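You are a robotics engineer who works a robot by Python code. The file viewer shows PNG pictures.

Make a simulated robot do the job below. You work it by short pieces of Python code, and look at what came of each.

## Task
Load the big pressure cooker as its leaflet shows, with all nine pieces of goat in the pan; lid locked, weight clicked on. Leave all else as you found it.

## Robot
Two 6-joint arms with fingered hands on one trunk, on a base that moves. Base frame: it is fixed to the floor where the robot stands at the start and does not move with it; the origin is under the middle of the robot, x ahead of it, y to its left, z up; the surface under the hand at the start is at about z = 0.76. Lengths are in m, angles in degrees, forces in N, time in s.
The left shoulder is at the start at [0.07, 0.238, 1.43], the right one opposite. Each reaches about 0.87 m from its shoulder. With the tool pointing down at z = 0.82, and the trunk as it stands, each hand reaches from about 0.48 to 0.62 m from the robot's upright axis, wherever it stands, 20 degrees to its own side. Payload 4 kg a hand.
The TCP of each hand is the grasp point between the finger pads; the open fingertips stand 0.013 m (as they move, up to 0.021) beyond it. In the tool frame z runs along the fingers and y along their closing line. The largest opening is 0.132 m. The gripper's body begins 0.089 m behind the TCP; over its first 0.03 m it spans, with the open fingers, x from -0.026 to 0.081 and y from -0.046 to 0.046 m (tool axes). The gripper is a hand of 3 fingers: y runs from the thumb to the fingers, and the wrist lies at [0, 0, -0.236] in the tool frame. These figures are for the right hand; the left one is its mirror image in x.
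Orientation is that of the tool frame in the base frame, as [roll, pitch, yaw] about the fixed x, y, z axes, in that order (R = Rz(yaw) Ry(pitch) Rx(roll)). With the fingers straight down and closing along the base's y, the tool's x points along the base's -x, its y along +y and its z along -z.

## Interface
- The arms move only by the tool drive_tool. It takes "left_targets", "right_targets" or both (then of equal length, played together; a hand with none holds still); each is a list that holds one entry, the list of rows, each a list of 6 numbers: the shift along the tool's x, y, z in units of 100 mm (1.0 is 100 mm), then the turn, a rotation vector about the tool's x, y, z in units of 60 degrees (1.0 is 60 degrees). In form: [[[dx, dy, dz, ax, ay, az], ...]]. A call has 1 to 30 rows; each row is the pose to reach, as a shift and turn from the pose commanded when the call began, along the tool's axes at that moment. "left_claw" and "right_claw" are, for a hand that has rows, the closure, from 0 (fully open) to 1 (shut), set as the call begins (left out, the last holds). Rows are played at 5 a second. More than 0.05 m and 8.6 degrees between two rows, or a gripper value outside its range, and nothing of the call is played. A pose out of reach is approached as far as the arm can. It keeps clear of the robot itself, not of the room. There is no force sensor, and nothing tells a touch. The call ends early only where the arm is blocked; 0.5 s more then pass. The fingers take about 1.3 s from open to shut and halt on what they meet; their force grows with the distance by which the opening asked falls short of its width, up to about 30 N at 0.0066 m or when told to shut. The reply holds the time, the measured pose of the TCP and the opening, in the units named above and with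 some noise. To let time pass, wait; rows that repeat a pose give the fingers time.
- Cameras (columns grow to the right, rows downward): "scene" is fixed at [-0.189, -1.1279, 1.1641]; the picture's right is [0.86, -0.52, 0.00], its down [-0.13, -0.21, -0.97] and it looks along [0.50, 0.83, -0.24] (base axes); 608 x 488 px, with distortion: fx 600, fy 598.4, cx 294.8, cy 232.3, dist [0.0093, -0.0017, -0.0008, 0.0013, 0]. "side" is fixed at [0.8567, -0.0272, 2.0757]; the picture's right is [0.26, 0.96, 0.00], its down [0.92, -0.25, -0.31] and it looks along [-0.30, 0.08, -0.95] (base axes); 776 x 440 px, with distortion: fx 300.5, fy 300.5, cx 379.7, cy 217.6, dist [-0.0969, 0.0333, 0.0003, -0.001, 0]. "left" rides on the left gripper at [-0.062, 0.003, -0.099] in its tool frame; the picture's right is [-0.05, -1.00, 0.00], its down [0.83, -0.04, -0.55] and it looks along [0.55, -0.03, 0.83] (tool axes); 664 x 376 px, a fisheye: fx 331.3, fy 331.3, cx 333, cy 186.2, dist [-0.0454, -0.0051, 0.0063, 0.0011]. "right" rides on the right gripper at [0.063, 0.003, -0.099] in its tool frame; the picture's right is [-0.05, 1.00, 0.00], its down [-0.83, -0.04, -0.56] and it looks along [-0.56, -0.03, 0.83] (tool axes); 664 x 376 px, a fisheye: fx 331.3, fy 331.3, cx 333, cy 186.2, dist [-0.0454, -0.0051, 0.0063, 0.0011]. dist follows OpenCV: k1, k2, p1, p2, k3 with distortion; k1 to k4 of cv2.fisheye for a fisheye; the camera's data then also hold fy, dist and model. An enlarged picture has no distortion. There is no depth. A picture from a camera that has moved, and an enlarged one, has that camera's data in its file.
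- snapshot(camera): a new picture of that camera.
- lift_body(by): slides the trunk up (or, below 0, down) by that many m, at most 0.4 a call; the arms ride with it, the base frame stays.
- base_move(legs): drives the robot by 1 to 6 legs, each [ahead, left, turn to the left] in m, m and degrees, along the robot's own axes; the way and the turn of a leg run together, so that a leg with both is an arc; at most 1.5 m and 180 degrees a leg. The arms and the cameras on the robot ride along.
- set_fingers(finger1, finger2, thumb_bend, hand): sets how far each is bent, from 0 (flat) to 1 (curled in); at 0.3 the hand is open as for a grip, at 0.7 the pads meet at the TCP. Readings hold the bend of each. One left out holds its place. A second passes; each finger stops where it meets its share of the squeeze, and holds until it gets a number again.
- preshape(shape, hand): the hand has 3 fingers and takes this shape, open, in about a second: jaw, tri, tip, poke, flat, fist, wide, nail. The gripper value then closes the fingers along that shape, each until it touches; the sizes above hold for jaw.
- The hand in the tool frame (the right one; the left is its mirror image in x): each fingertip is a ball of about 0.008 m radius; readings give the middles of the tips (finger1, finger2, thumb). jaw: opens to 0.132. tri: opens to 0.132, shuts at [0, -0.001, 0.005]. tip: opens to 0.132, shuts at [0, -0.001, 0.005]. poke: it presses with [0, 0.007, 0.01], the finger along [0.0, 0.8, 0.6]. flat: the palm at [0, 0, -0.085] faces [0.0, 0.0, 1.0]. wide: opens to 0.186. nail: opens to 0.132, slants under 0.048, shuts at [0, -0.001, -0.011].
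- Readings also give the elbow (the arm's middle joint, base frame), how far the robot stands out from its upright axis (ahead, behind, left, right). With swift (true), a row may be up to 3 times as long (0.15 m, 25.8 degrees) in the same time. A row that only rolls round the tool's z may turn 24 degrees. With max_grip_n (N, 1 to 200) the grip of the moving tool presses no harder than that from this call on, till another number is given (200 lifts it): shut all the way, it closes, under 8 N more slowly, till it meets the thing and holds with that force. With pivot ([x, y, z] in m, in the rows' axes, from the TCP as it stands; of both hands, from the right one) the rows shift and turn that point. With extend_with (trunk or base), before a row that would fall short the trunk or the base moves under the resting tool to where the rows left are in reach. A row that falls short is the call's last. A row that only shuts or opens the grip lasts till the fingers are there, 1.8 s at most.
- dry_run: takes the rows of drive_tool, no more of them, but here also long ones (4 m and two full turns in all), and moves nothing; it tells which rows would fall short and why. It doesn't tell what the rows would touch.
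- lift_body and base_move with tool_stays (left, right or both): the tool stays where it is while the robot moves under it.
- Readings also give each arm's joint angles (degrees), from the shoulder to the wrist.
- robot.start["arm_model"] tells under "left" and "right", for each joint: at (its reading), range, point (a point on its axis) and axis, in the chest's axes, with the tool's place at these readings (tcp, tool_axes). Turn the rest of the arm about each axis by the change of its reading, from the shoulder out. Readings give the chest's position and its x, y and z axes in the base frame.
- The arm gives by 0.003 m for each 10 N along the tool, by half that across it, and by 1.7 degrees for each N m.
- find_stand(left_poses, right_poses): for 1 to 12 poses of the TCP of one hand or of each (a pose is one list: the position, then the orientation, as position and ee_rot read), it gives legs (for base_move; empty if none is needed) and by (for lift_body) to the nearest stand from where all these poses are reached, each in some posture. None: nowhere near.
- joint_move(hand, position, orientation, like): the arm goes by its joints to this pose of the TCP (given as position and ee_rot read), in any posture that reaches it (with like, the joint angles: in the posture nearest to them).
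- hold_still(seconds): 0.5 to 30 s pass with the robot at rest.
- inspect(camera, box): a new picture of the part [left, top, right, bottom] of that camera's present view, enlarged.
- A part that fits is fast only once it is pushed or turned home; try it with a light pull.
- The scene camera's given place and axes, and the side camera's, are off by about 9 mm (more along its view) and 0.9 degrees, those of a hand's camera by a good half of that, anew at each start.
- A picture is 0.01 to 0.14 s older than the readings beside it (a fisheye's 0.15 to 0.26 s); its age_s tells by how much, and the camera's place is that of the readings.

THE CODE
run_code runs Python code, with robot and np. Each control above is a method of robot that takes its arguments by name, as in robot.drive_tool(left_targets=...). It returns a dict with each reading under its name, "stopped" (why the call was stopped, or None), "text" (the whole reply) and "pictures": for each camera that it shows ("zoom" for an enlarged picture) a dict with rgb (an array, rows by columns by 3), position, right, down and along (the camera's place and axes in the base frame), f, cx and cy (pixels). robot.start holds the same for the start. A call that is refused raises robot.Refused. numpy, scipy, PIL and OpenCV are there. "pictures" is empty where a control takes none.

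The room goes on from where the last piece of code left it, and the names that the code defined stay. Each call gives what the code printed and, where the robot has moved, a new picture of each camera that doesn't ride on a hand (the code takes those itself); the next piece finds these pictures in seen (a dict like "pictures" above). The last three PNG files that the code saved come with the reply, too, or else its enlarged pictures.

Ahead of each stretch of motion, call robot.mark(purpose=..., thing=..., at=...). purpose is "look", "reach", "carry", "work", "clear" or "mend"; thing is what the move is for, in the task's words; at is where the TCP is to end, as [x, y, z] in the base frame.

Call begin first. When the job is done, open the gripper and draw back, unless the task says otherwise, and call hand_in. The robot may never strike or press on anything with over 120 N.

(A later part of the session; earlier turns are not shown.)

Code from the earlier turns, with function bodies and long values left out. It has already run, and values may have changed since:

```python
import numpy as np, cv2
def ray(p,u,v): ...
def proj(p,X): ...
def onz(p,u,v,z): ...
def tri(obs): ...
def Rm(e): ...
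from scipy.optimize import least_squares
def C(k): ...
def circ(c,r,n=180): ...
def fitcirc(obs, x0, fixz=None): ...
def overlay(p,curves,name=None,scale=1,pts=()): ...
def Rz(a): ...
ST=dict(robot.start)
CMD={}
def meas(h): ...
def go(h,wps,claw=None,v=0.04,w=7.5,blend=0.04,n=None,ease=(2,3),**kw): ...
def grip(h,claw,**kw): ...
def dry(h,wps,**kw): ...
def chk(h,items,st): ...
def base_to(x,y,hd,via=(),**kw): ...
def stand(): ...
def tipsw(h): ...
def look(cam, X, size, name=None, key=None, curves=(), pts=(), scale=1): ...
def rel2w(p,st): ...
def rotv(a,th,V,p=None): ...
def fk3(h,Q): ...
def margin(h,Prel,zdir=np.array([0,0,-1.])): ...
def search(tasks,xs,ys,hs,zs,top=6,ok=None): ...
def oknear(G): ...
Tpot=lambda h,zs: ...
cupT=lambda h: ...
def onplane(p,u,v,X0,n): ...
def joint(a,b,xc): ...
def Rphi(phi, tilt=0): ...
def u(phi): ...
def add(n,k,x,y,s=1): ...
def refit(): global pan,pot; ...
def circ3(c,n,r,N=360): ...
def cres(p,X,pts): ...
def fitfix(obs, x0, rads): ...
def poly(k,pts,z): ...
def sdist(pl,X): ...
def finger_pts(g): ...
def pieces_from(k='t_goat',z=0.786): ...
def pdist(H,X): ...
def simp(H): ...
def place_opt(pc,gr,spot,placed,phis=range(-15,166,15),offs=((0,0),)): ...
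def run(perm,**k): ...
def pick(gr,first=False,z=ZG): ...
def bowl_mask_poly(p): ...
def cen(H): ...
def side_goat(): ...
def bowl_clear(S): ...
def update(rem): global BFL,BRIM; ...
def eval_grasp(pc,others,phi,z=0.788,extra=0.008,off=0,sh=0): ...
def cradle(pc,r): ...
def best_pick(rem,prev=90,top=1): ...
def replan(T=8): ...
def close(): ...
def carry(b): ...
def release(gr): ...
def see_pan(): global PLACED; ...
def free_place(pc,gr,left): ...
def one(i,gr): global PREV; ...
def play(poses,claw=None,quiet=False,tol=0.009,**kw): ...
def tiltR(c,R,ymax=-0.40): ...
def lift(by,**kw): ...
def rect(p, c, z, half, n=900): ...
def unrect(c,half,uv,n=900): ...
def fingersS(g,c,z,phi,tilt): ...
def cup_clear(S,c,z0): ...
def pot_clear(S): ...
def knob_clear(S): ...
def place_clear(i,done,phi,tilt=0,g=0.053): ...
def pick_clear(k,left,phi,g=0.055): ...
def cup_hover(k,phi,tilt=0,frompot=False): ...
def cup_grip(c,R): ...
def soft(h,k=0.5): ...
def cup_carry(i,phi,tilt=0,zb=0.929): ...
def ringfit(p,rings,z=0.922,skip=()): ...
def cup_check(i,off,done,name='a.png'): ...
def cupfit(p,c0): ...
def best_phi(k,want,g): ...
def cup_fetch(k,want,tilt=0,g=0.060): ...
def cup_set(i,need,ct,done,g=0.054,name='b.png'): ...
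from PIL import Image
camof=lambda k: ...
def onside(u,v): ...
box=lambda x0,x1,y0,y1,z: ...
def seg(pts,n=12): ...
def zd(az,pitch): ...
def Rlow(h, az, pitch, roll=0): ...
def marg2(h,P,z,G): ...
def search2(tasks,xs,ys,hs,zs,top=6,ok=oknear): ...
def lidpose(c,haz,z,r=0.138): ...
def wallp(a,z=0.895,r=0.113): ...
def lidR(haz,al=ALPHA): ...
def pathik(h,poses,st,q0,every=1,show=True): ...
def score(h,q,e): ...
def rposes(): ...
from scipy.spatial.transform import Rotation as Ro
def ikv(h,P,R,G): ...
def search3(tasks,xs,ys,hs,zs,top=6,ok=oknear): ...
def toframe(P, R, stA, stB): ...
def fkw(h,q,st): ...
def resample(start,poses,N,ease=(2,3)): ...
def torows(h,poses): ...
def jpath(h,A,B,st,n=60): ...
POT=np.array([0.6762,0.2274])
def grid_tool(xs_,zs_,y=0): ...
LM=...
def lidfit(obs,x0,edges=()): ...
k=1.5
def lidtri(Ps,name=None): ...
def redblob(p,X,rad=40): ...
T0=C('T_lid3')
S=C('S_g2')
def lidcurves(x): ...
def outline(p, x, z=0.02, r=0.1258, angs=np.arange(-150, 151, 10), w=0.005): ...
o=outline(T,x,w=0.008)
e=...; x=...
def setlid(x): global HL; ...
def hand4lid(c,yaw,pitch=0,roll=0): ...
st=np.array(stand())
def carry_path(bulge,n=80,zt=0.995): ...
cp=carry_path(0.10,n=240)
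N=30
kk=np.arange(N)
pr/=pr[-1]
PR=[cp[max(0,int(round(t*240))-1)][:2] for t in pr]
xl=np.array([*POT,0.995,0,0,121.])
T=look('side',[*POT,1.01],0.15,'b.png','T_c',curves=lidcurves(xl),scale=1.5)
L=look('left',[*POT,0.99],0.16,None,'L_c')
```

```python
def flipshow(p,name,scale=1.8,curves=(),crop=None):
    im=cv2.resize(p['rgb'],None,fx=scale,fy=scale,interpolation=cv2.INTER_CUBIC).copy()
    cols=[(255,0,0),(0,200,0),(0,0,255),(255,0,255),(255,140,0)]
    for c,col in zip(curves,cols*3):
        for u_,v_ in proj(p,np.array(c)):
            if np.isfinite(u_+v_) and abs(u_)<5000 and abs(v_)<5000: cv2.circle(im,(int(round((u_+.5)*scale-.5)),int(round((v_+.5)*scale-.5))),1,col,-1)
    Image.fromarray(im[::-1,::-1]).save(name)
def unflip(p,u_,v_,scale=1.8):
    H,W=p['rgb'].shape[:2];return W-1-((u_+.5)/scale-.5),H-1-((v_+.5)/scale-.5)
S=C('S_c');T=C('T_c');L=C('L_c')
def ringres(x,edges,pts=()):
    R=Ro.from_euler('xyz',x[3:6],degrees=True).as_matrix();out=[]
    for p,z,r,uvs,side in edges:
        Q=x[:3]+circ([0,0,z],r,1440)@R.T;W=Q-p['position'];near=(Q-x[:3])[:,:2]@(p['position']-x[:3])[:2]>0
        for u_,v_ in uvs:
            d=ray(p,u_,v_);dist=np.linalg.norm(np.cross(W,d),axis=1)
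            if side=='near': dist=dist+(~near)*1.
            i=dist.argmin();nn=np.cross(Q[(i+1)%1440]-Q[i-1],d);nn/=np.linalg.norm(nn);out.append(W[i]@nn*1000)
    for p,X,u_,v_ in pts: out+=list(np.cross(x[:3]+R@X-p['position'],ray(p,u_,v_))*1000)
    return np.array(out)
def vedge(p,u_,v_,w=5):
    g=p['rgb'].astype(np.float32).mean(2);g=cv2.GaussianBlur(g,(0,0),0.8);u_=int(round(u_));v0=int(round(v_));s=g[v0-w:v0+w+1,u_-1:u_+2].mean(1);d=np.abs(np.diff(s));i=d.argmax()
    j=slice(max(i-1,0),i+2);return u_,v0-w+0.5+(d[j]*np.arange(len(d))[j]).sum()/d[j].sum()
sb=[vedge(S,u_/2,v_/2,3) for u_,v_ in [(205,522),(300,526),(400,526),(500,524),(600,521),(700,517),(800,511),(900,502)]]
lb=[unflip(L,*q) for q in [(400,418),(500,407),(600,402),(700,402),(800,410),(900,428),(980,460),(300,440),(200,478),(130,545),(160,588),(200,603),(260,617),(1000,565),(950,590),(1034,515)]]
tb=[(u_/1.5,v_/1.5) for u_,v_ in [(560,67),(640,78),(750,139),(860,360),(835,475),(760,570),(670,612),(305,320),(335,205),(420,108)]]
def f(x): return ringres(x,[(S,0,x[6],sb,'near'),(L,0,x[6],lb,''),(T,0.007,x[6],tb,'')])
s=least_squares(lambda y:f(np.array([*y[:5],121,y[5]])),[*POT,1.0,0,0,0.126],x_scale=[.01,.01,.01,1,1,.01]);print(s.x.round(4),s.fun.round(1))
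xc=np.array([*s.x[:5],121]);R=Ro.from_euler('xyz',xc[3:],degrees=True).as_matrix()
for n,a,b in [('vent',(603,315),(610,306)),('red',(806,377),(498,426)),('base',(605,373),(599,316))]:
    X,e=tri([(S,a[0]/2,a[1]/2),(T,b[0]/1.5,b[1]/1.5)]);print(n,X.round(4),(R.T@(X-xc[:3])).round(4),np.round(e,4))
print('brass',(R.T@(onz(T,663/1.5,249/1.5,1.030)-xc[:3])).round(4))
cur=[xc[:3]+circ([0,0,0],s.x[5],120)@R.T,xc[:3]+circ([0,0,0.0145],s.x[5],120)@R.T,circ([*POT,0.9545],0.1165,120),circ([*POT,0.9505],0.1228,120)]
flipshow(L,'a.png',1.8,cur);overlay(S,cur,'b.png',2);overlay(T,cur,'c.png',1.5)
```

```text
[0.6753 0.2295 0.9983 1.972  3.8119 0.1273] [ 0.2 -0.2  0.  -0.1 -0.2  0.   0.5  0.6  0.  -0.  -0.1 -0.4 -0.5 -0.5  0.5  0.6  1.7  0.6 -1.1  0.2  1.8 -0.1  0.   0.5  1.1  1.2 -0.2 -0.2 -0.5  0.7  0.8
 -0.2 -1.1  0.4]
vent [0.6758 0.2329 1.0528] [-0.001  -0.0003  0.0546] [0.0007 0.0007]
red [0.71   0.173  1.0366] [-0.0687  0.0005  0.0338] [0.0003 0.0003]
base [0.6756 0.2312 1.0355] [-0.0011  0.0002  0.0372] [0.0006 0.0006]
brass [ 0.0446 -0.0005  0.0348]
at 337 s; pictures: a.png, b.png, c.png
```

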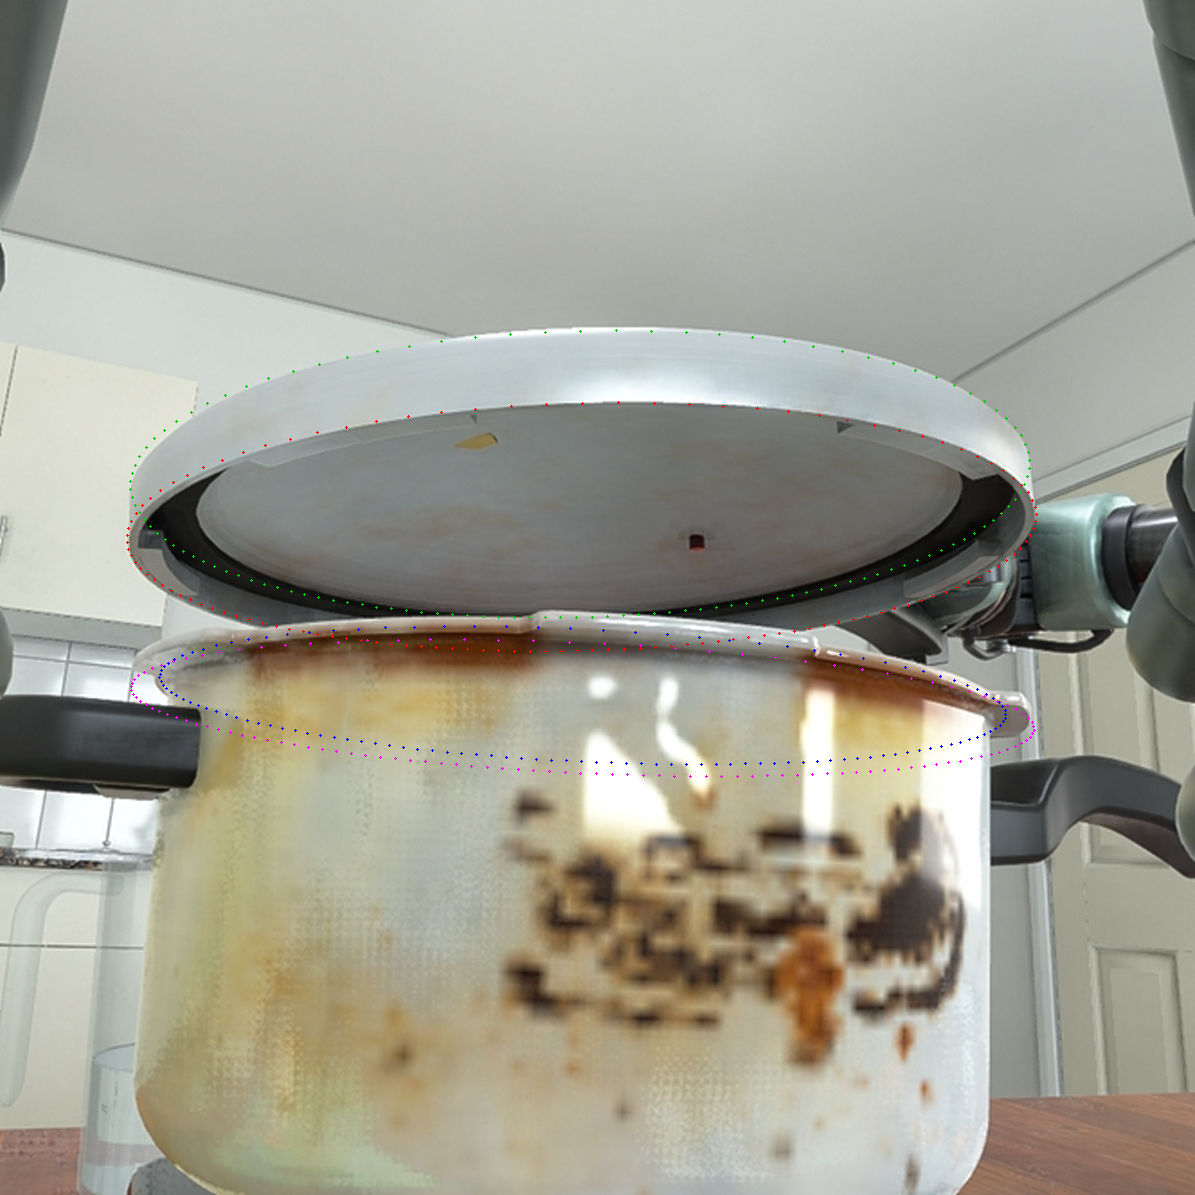

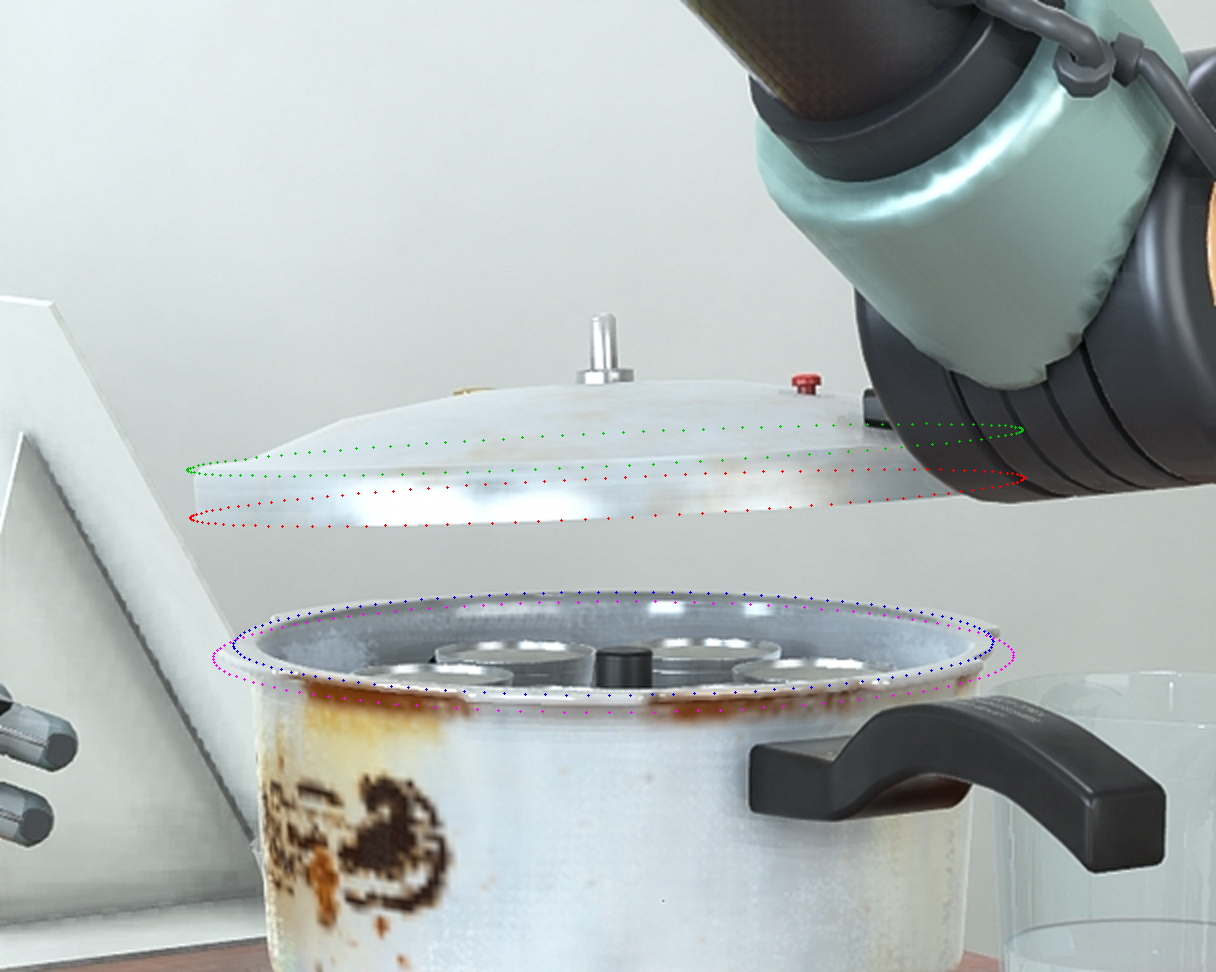

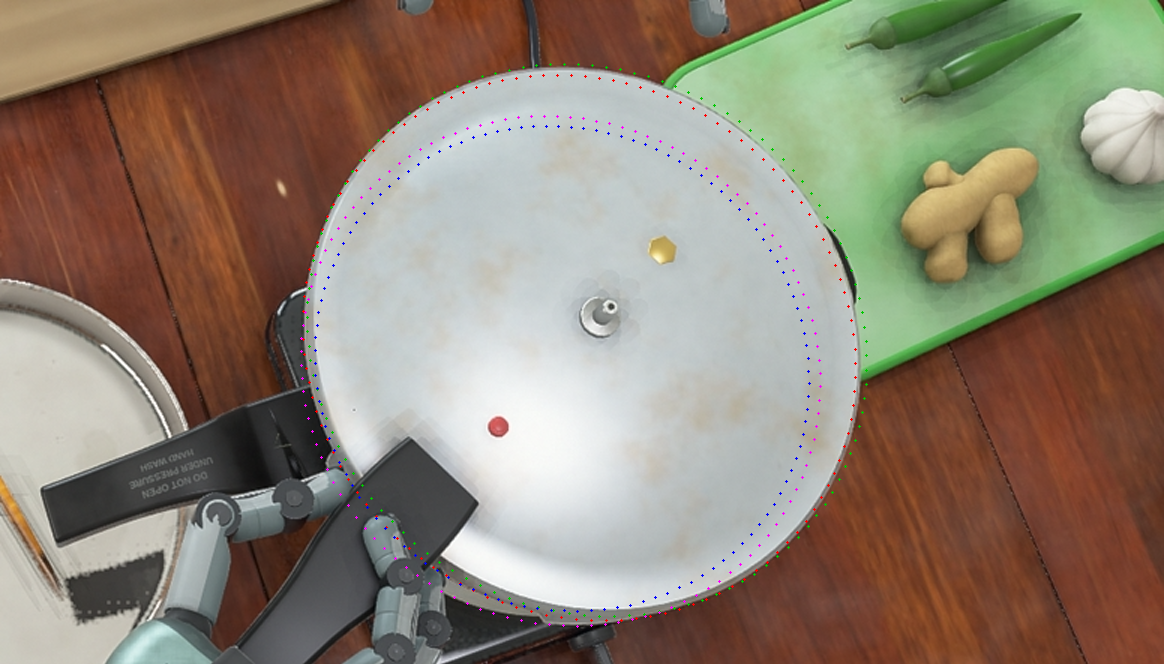

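```python
def azon(p,uv,c,R,z,r,side=None):
    Q=c+circ([0,0,z],r,3600)@R.T;d=ray(p,*uv);dist=np.linalg.norm(np.cross(Q-p['position'],d),axis=1)
    near=(Q-c)[:,:2]@(p['position']-c)[:2]>r*r
    if side=='near': dist=dist+(~near)
    if side=='far': dist=dist+near
    i=dist.argmin();return round(float(np.degrees(np.arctan2(*(Q[i]-c)[1::-1]))%360),1),round(dist[i]*1000,1)
Lz=look('left',[0.56,0.27,0.98],0.085,None,'L_c2');flipshow(Lz,'a.png',1.8)
for n,uv,sd in [('A1',(250,461),'near'),('A2',(474,415),'near'),('B1',(840,422),'near'),('B2',(1000,475),'near'),('C1',(138,547),'far'),('C2',(197,598),'far'),('D1',(1000,555),'far'),('D2',(905,598),'far')]:
    print(n,azon(L,unflip(L,*uv),xc[:3],R,0.0005,0.1245,sd))
for n,uv in [('P1',(537,620)),('P2',(816,643))]: print(n,azon(L,unflip(L,*uv),np.array([*POT,0.9545]),np.eye(3),0,0.1228,'near'))
Rr=look('right',[*(POT+0.09*np.array([0.51,-0.86])),1.035],0.12,'b.png','R_c',scale=1.4)
print(tipsw('right').round(4));print(((tipsw('right')-xc[:3])@R).round(4))
```

```text
A1 (126.2, np.float64(1.0))
A2 (150.5, np.float64(0.4))
B1 (184.1, np.float64(0.2))
B2 (210.2, np.float64(0.5))
C1 (88.4, np.float64(0.4))
C2 (61.2, np.float64(0.3))
D1 (245.3, np.float64(0.2))
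D2 (272.8, np.float64(1.2))
P1 (156.2, np.float64(0.1))
P2 (181.1, np.float64(0.2))
[[0.7443 0.1119 1.0452]
 [0.7669 0.1265 1.0225]
 [0.7181 0.0981 1.0313]]
[[-0.1391  0.0028  0.0377]
 [-0.1368 -0.0249  0.016 ]
 [-0.1366  0.0318  0.0228]]
at 337 s; pictures: a.png, b.png
```

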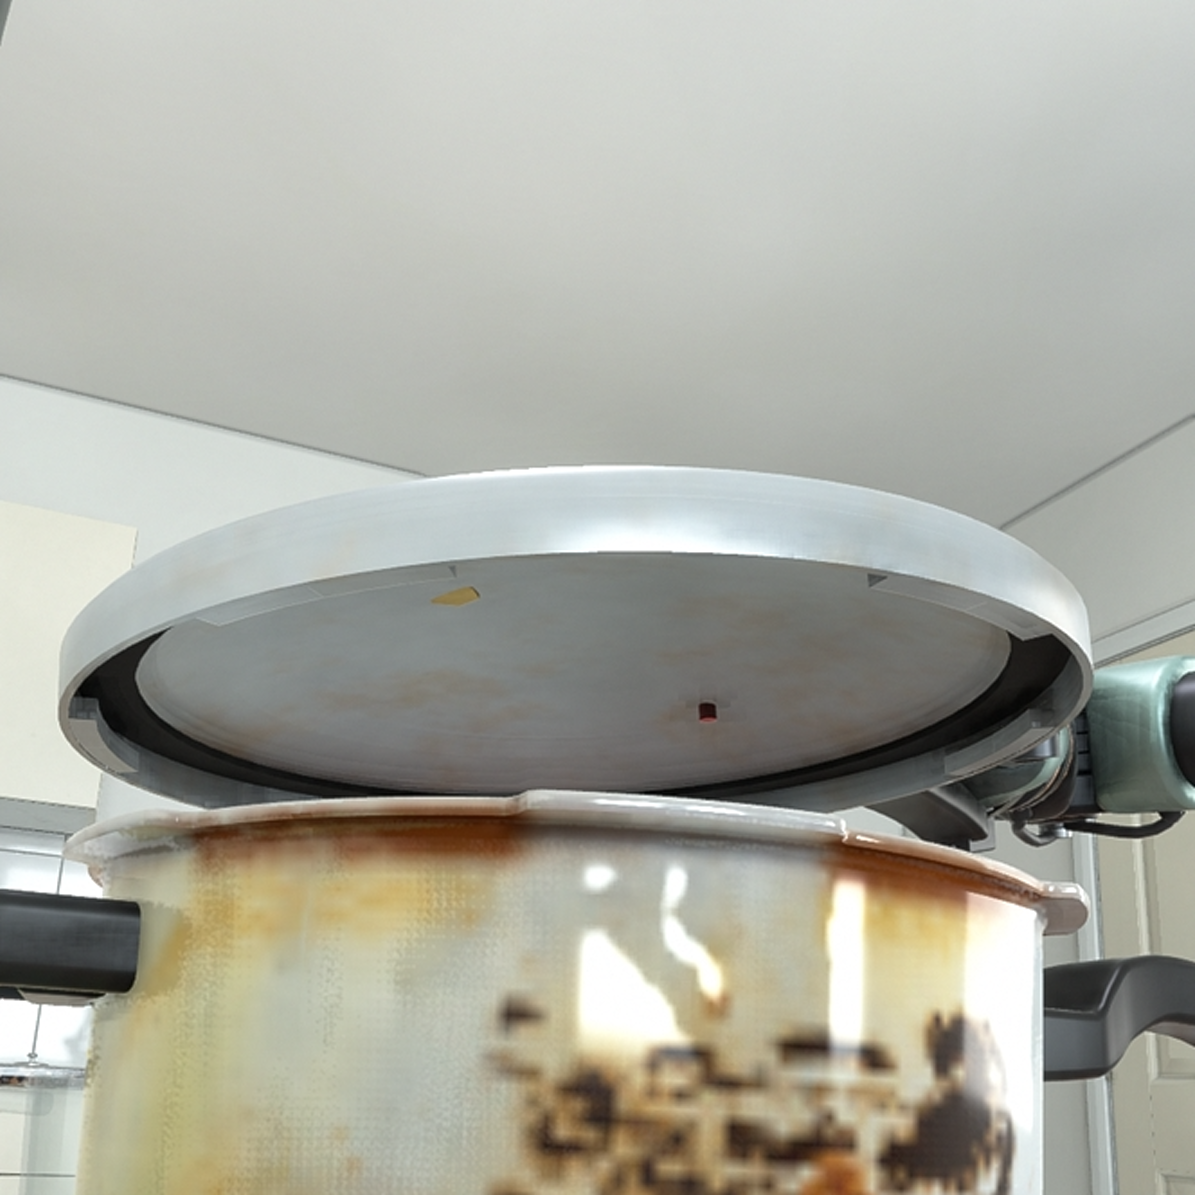

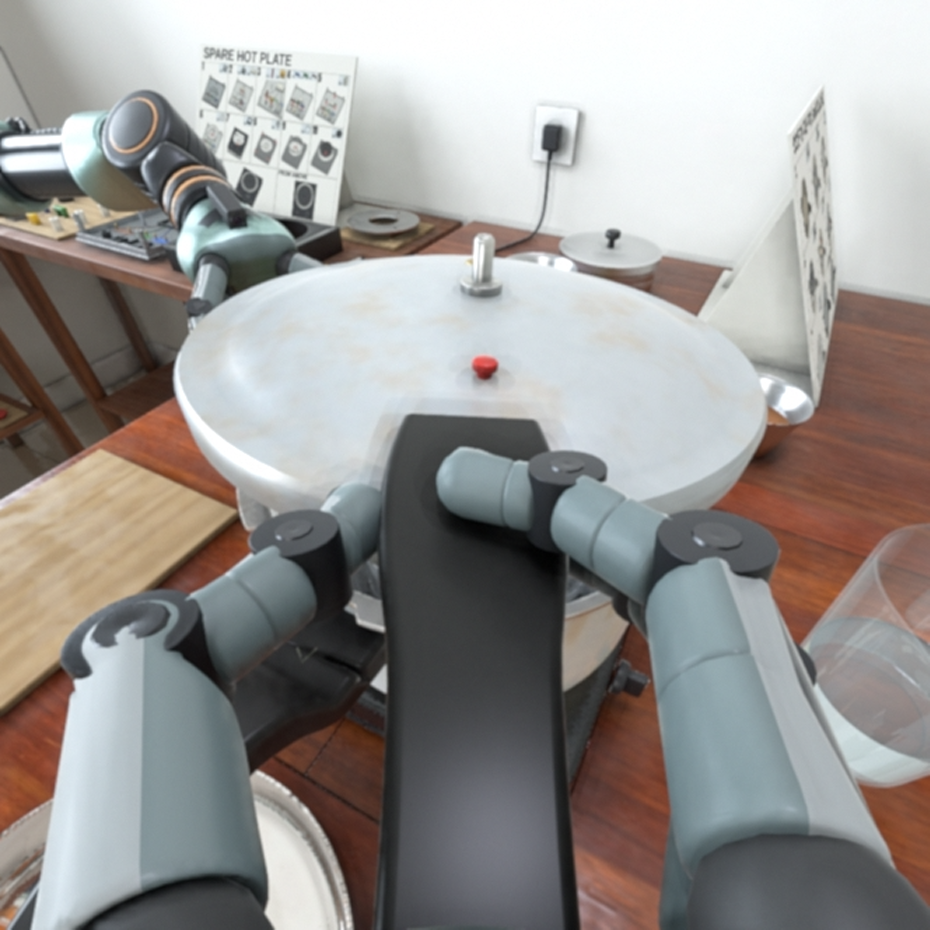

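```python
xc=np.array([0.6758,0.2288,0.9983,2.0,3.8,120.4]);setlid(xc);print(HL[0])
st=np.array(stand())
for z in (1.0,0.99,0.98):
    P_,R_=hand4lid([*POT,z],122.2);q,s=ikv('right',P_,R_,st[None]);print(z,P_.round(4),np.degrees(np.arcsin(-R_[2,2])).round(1),q.round(0),s.round(0))
s2=st.copy();s2[3]-=0.05
for yaw in (122,110,100,90):
    P_,R_=hand4lid([*POT,0.943],yaw);q,s=ikv('right',P_,R_,s2[None]);print(yaw,P_.round(4),q.round(0),s.round(0))
q,s=ikv('left',wallp(160,0.895,0.10),Rlow('left',-20,20,180),s2[None]);print(q.round(0),s)
```

```text
[-0.1387  0.0024  0.0264]
1.0 [0.7481 0.1088 1.0264] 9.8 [[  50.   11.    0.   36.   86. -105.  -11.]] [8.]
0.99 [0.7481 0.1088 1.0164] 9.8 [[  51.   11.    0.   32.   85. -105.  -14.]] [6.]
0.98 [0.7481 0.1088 1.0064] 9.8 [[  52.   11.    0.   28.   84. -104.  -17.]] [4.]
122 [0.7477 0.1085 0.9694] [[  50.   11.    0.   34.   86. -104.  -13.]] [7.]
110 [0.7214 0.0962 0.9694] [[ 29.  15.   0.  70.  93. -91.   4.]] [24.]
100 [0.6979 0.0904 0.9694] [[ 16.  17.   0.  88.  93. -78.  12.]] [26.]
90 [0.6738 0.0887 0.9694] [[  5.  17.   0. 103.  88. -66.  19.]] [26.]
[[  -8.    2.    0.  113.   54.  -56. -145.]] [10.5865]
at 337 s; pictures: none, as the robot has not moved
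```

```python
P_,R_=hand4lid([*POT,0.992],122.2)
robot.mark(purpose='carry',thing='lid',at=[float(P_[0]),float(P_[1]),float(P_[2]-0.026)])
go('right',[(P_,R_)],v=0.006,w=1.6,ease=(1,2))
keep=CMD['right'];z0=stand()[3]
lift(-0.026)
print(ST['right_finger_gap'],ST['right_bend'],stand()[3]-z0)
def lidnow():
    P,Rh=meas('right');Rl=Rh@HL[1].T;return np.array([*(P-Rl@HL[0]),*Ro.from_matrix(Rl).as_euler('xyz',degrees=True)])
RL=0.1262
def lidc(x):
    R=Ro.from_euler('xyz',x[3:6],degrees=True).as_matrix()
    return [x[:3]+circ([0,0,0],RL,120)@R.T,x[:3]+circ([0,0,0.0145],RL,120)@R.T,x[:3]+np.array([[0,0,0.0546],[-0.0678,0,0.0338],[0.0455,0,0.0348]])@R.T]
xp=lidnow();print(xp.round(4))
S=look('scene',[*POT,0.97],0.125,'a.png','S_c',curves=lidc(xp),scale=2)
T=look('side',[*POT,0.98],0.14,'b.png','T_c',curves=lidc(xp),scale=1.5)
L=look('left',[0.57,0.265,0.955],0.09,None,'L_c');flipshow(L,'c.png',1.8,lidc(xp)[:1])
```

```text
right pos [0.7484 0.1088 1.0165] err mm [ 0.3  0.  -1.9] rot err [-0.1  0.1 -0. ] gap 0.0331 q [49.3, 11.1, 0.0, 35.8, 85.9, -104.5, -12.2]
t 338.9 stand [ 0.146 -0.038 25.025  1.296] stopped None
left pos [0.4961 0.2939 0.9055] err mm [0. 0. 0.] rot err [0. 0. 0.] gap 0.1319 q [-21.5, 22.3, 0.0, 119.3, 72.5, -42.3, -146.3]
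right pos [0.7489 0.1091 0.9921] err mm [0. 0. 0.] rot err [0. 0. 0.] gap 0.0331 q [49.4, 11.2, 0.0, 35.8, 85.9, -104.5, -12.1]
t 339.9 stand [ 0.146 -0.038 25.025  1.27 ] stopped None
0.0331 [0.74, 0.58, 0.58] -0.0253000000000001
[  0.6775   0.228    0.9657   0.0193  -0.0196 121.9646]
at 340 s; pictures: scene, side, a.png, b.png, c.png
```

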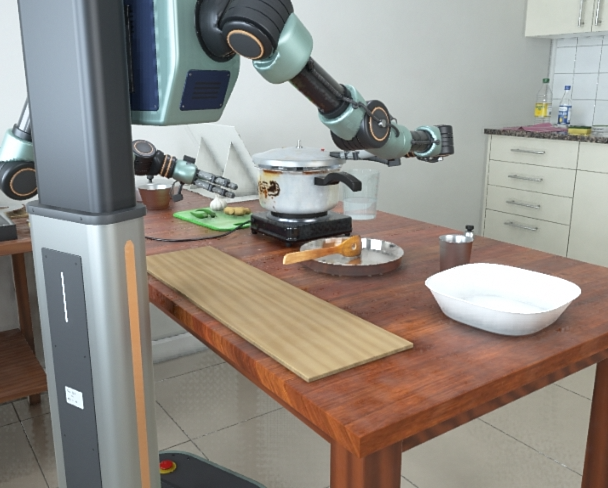

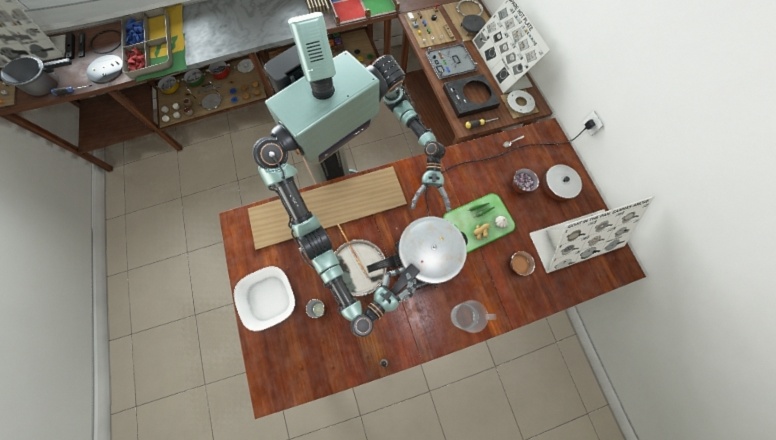

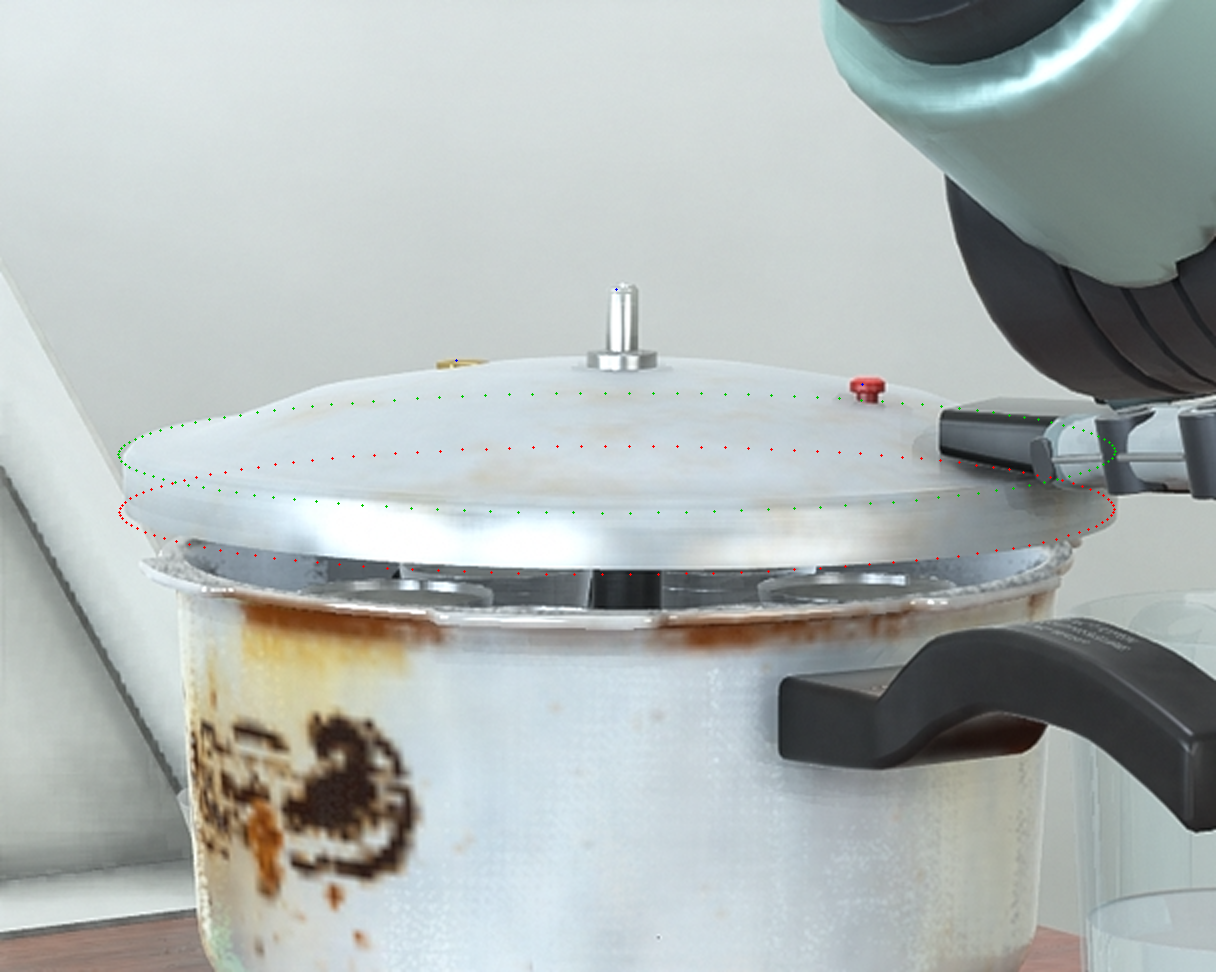

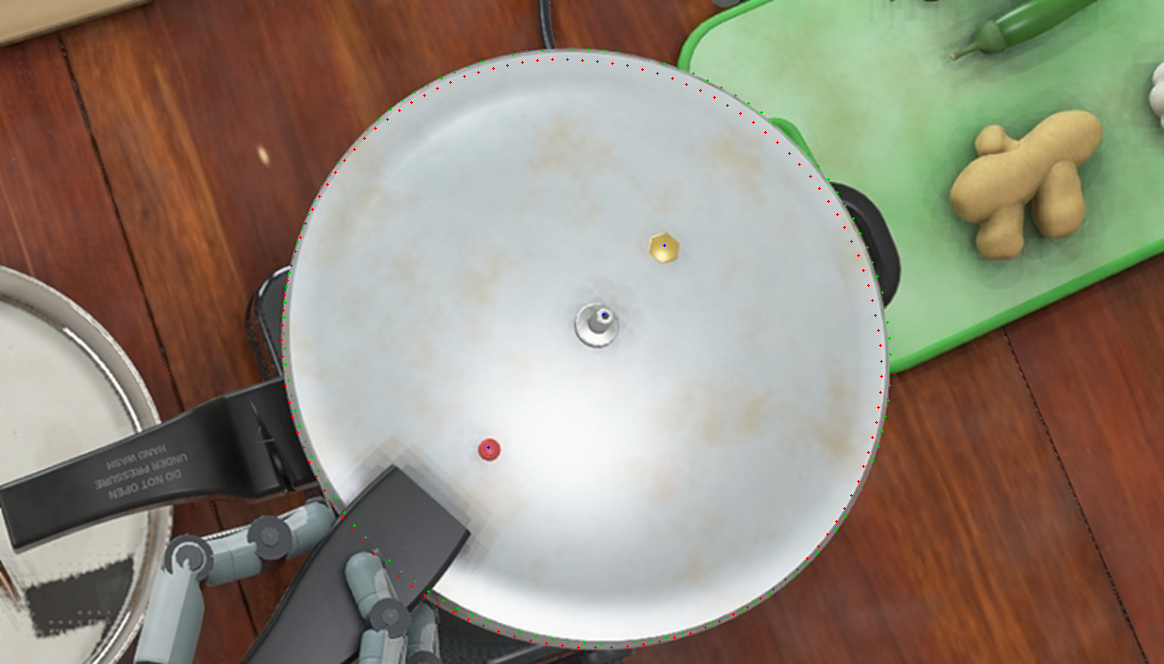

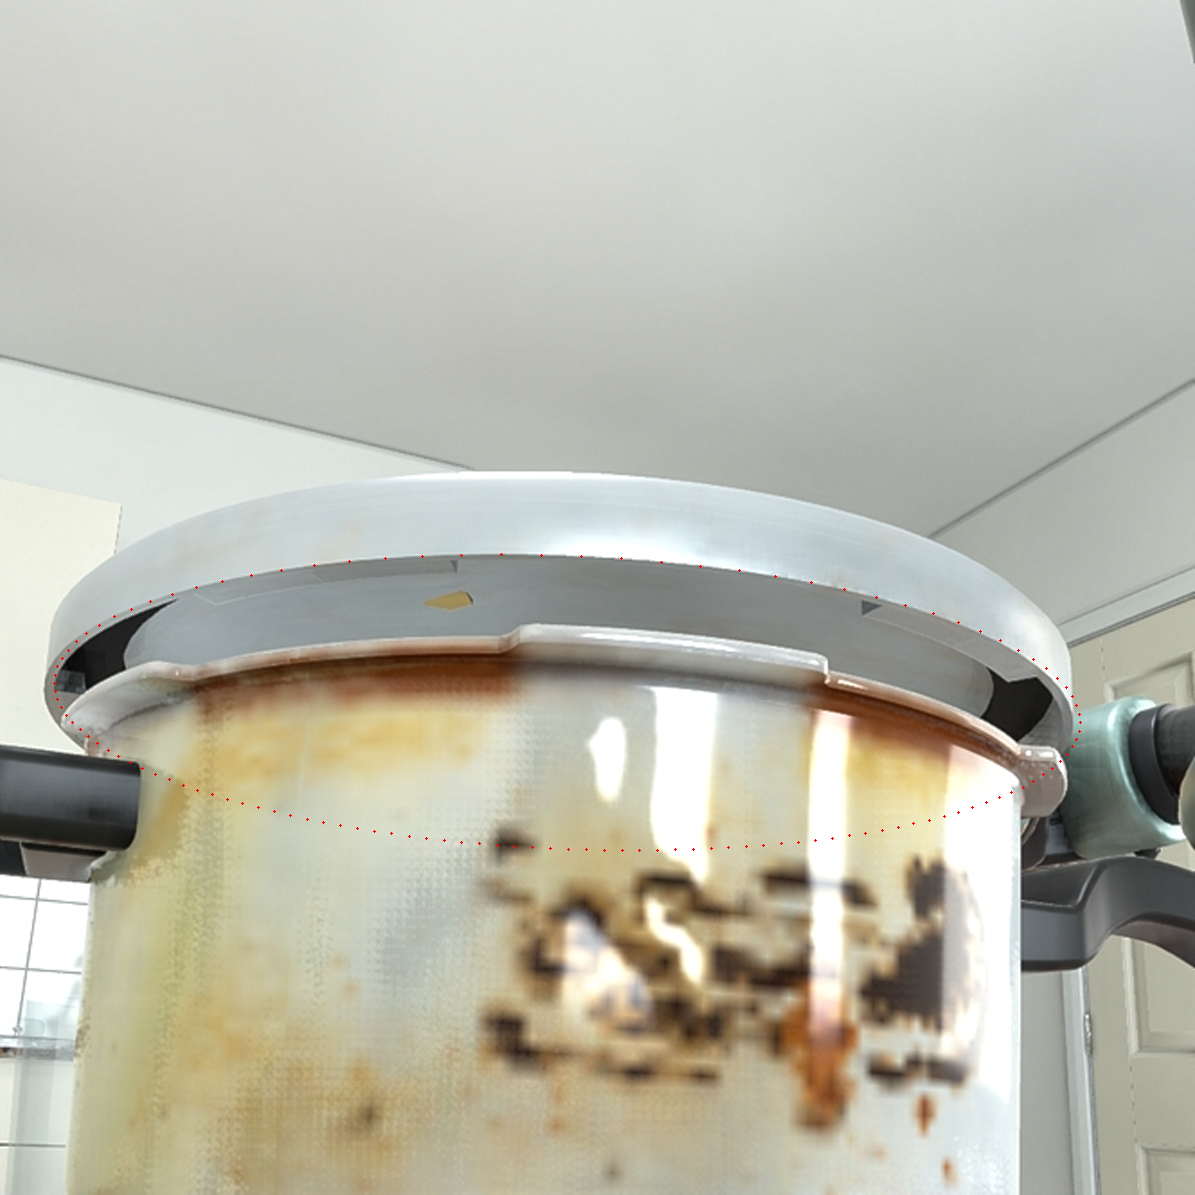

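```python
P0,R0=CMD['right']
tgt=P0+[-0.0012,-0.0003,-0.0195];Rt=Rz(0.3)@R0
# keep the lid's centre where it is while the hand turns
c_=xp[:3];tgt=c_+Rz(0.3)@(P0-c_)+[-0.0012,-0.0003,-0.0195]
print(ikv('right',tgt,Rt,np.array([stand()])))
robot.mark(purpose='carry',thing='lid',at=[float(v) for v in tgt])
go('right',[(tgt+[0,0,0.014],Rt,0.002),(tgt,Rt)],v=0.003,ease=(1,2))
xp=lidnow();print(xp.round(4),ST['right_finger_gap'],ST['right_bend'])
def lidpics():
    global S,T,L
    S=look('scene',[*POT,0.955],0.125,'a.png','S_c',curves=lidc(xp),scale=2)
    T=look('side',[*POT,0.965],0.14,'b.png','T_c',curves=lidc(xp),scale=1.5)
    L=look('left',[0.57,0.265,0.945],0.09,None,'L_c');flipshow(L,'c.png',1.8,lidc(xp)[:1])
lidpics()
```

```text
(array([[  53.9513,   10.6425,    0.    ,   22.802 ,   82.7933, -103.9598,  -20.5111]]), array([1.401]))
right pos [0.7497 0.1084 0.9728] err mm [ 1.4 -0.8  0.2] rot err [0.3 0.1 0.1] gap 0.0338 q [53.5, 10.7, 0.0, 24.3, 83.2, -104.3, -19.9]
t 341.9 stand [ 0.146 -0.038 25.025  1.27 ] stopped None
[  0.6774   0.2269   0.9471  -0.0595  -0.282  122.3825] 0.0338 [0.75, 0.58, 0.58]
at 342 s; pictures: scene, side, a.png, b.png, c.png
```

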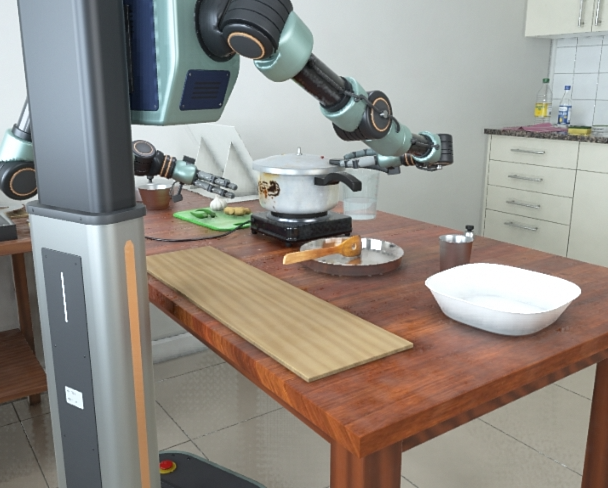

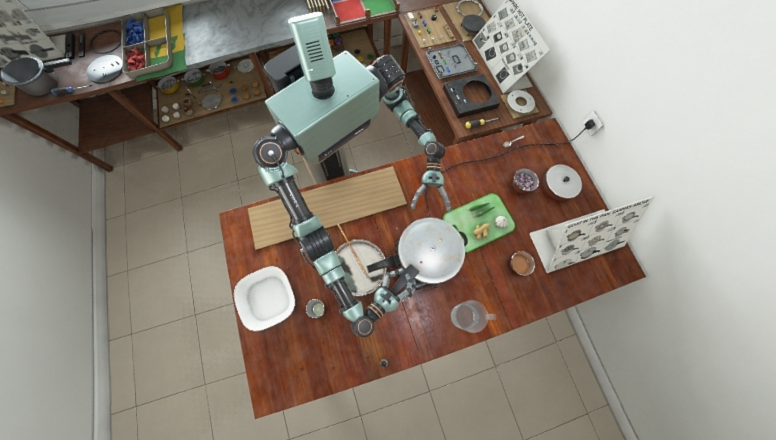

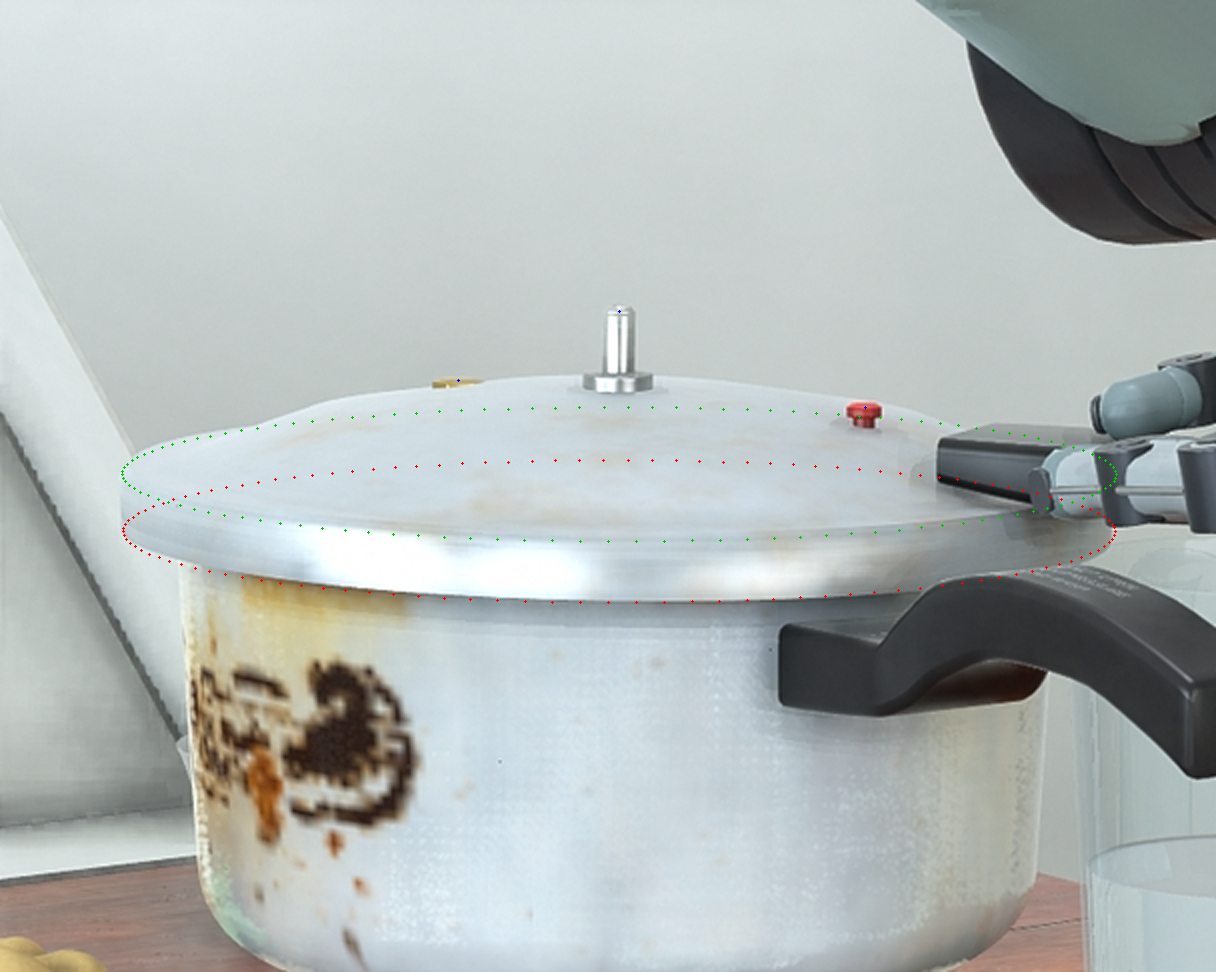

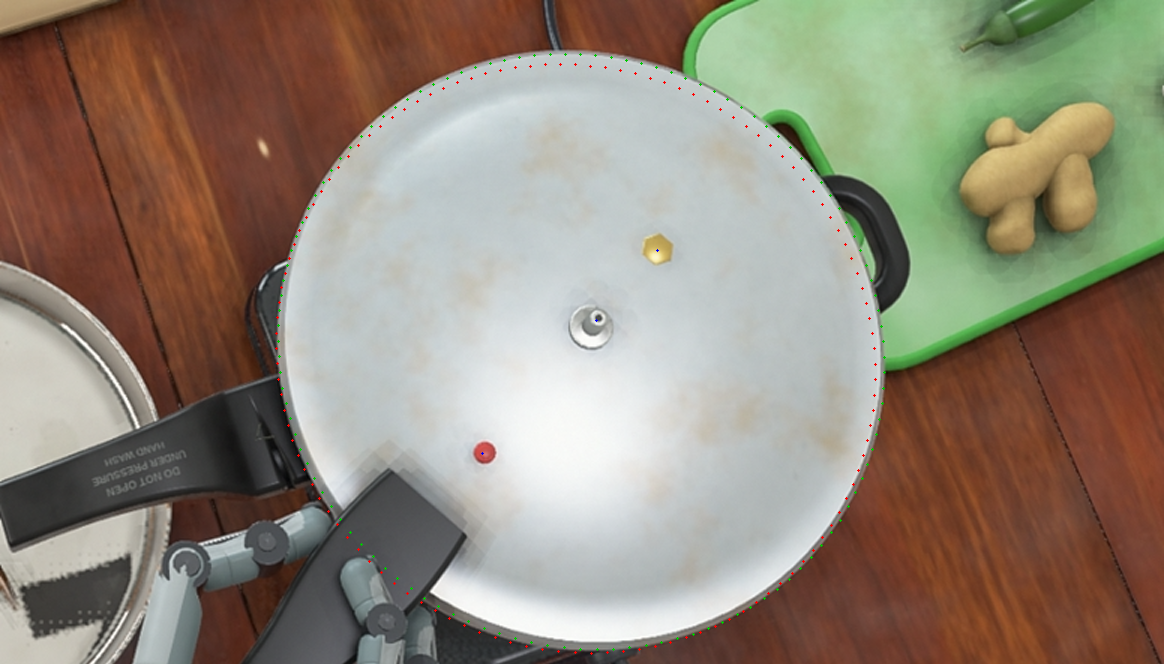

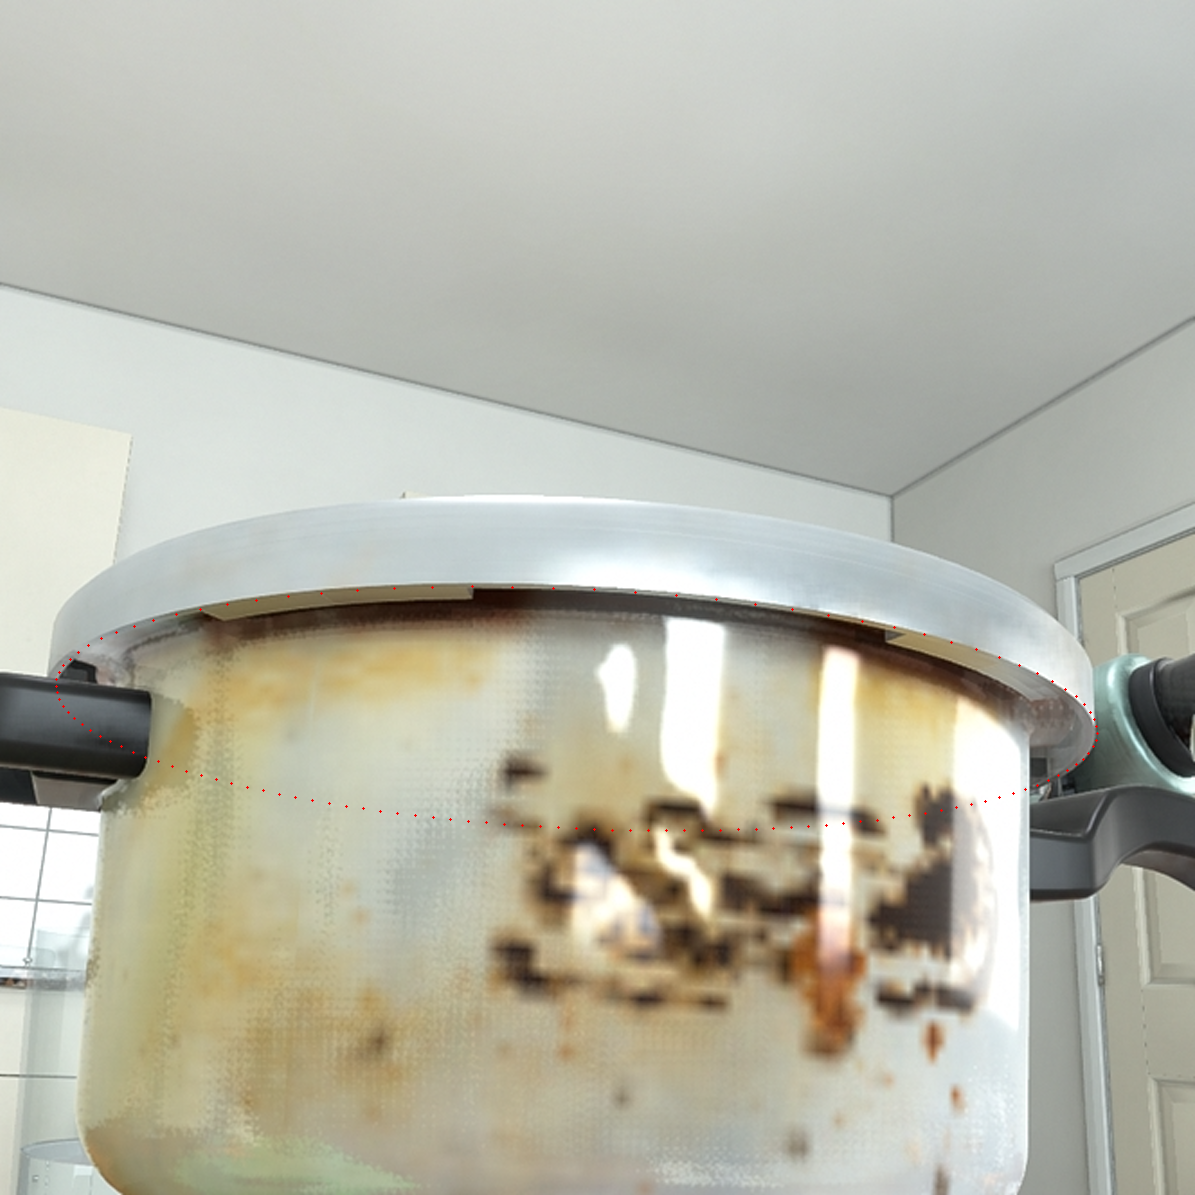

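```python
def lidmeas(xp,quiet=False):
    # pose from the skirt's lower edge (scene, left) and from the pin, valve and vent (side, scene)
    S=look('scene',[*xp[:2],0.955],0.125,None,'S_c');T=look('side',[*xp[:2],0.965],0.14,None,'T_c')
    R=Ro.from_euler('xyz',xp[3:6],degrees=True).as_matrix()
    out={}
    for n,X,rad in (('red',[-0.0678,0,0.0325],25),):
        a=redblob(S,xp[:3]+R@X,rad)
        im=T['rgb'].astype(float);uv=proj(T,(xp[:3]+R@X)[None])[0];m=(im[...,0]-im[...,2]>50)&(im[...,0]-im[...,1]>50);vv,uu=np.nonzero(m);k_=np.hypot(uu-uv[0],vv-uv[1])<30
        out[n]=tri([(S,a[0],a[1]),(T,uu[k_].mean(),vv[k_].mean())])[0]
    uv=proj(T,(xp[:3]+R@[0.0455,0,0.0348])[None])[0];m=(im[...,0]-im[...,2]>45)&(im[...,1]-im[...,2]>30);vv,uu=np.nonzero(m);k_=np.hypot(uu-uv[0],vv-uv[1])<25
    out['brass']=onz(T,uu[k_].mean(),vv[k_].mean(),out['red'][2]+0.003)
    ims=S['rgb'].astype(float);uv=proj(S,(xp[:3]+R@[0.0455,0,0.0348])[None])[0];m=(ims[...,0]-ims[...,2]>40)&(ims[...,1]-ims[...,2]>25);v2,u2=np.nonzero(m);k2=np.hypot(u2-uv[0],v2-uv[1])<25
    if k2.sum()>5: out['brass']=tri([(S,u2[k2].mean(),v2[k2].mean()),(T,uu[k_].mean(),vv[k_].mean())])[0]
    d=out['brass']-out['red'];out['yaw']=np.degrees(np.arctan2(d[1],d[0]));out['c']=out['red']+d*0.0678/0.1133
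    if not quiet: print('red',out['red'].round(4),'brass',out['brass'].round(4),'yaw %.1f'%out['yaw'],'centre',out['c'].round(4))
    return out,S,T
m0,_,_=lidmeas(xp)
robot.mark(purpose='carry',thing='lid',at=[float(CMD['right'][0][0]),float(CMD['right'][0][1]),0.9685])
lift(-0.0045)
xp=lidnow();print(xp.round(4),ST['right_finger_gap'],ST['right_bend'])
m1,_,_=lidmeas(xp);lidpics()
```

```text
red [0.7135 0.1703 0.9797] brass [0.6518 0.2656 0.9813] yaw 122.9 centre [0.6766 0.2273 0.9806]
left pos [0.4969 0.2951 0.8999] err mm [0. 0. 0.] rot err [0. 0. 0.] gap 0.1319 q [-21.4, 22.0, 0.0, 119.0, 72.5, -42.5, -146.6]
right pos [0.7499 0.1079 0.9707] err mm [0. 0. 0.] rot err [0. 0. 0.] gap 0.0336 q [53.5, 10.7, 0.0, 24.3, 83.7, -104.4, -19.9]
t 342.7 stand [ 0.145 -0.039 25.017  1.265] stopped None
[  0.6773   0.2264   0.9457  -0.3716  -0.5612 122.5227] 0.0336 [0.74, 0.58, 0.58]
red [0.7138 0.1697 0.98  ] brass [0.6521 0.2649 0.9833] yaw 122.9 centre [0.6769 0.2267 0.982 ]
at 343 s; pictures: scene, side, a.png, b.png, c.png
```

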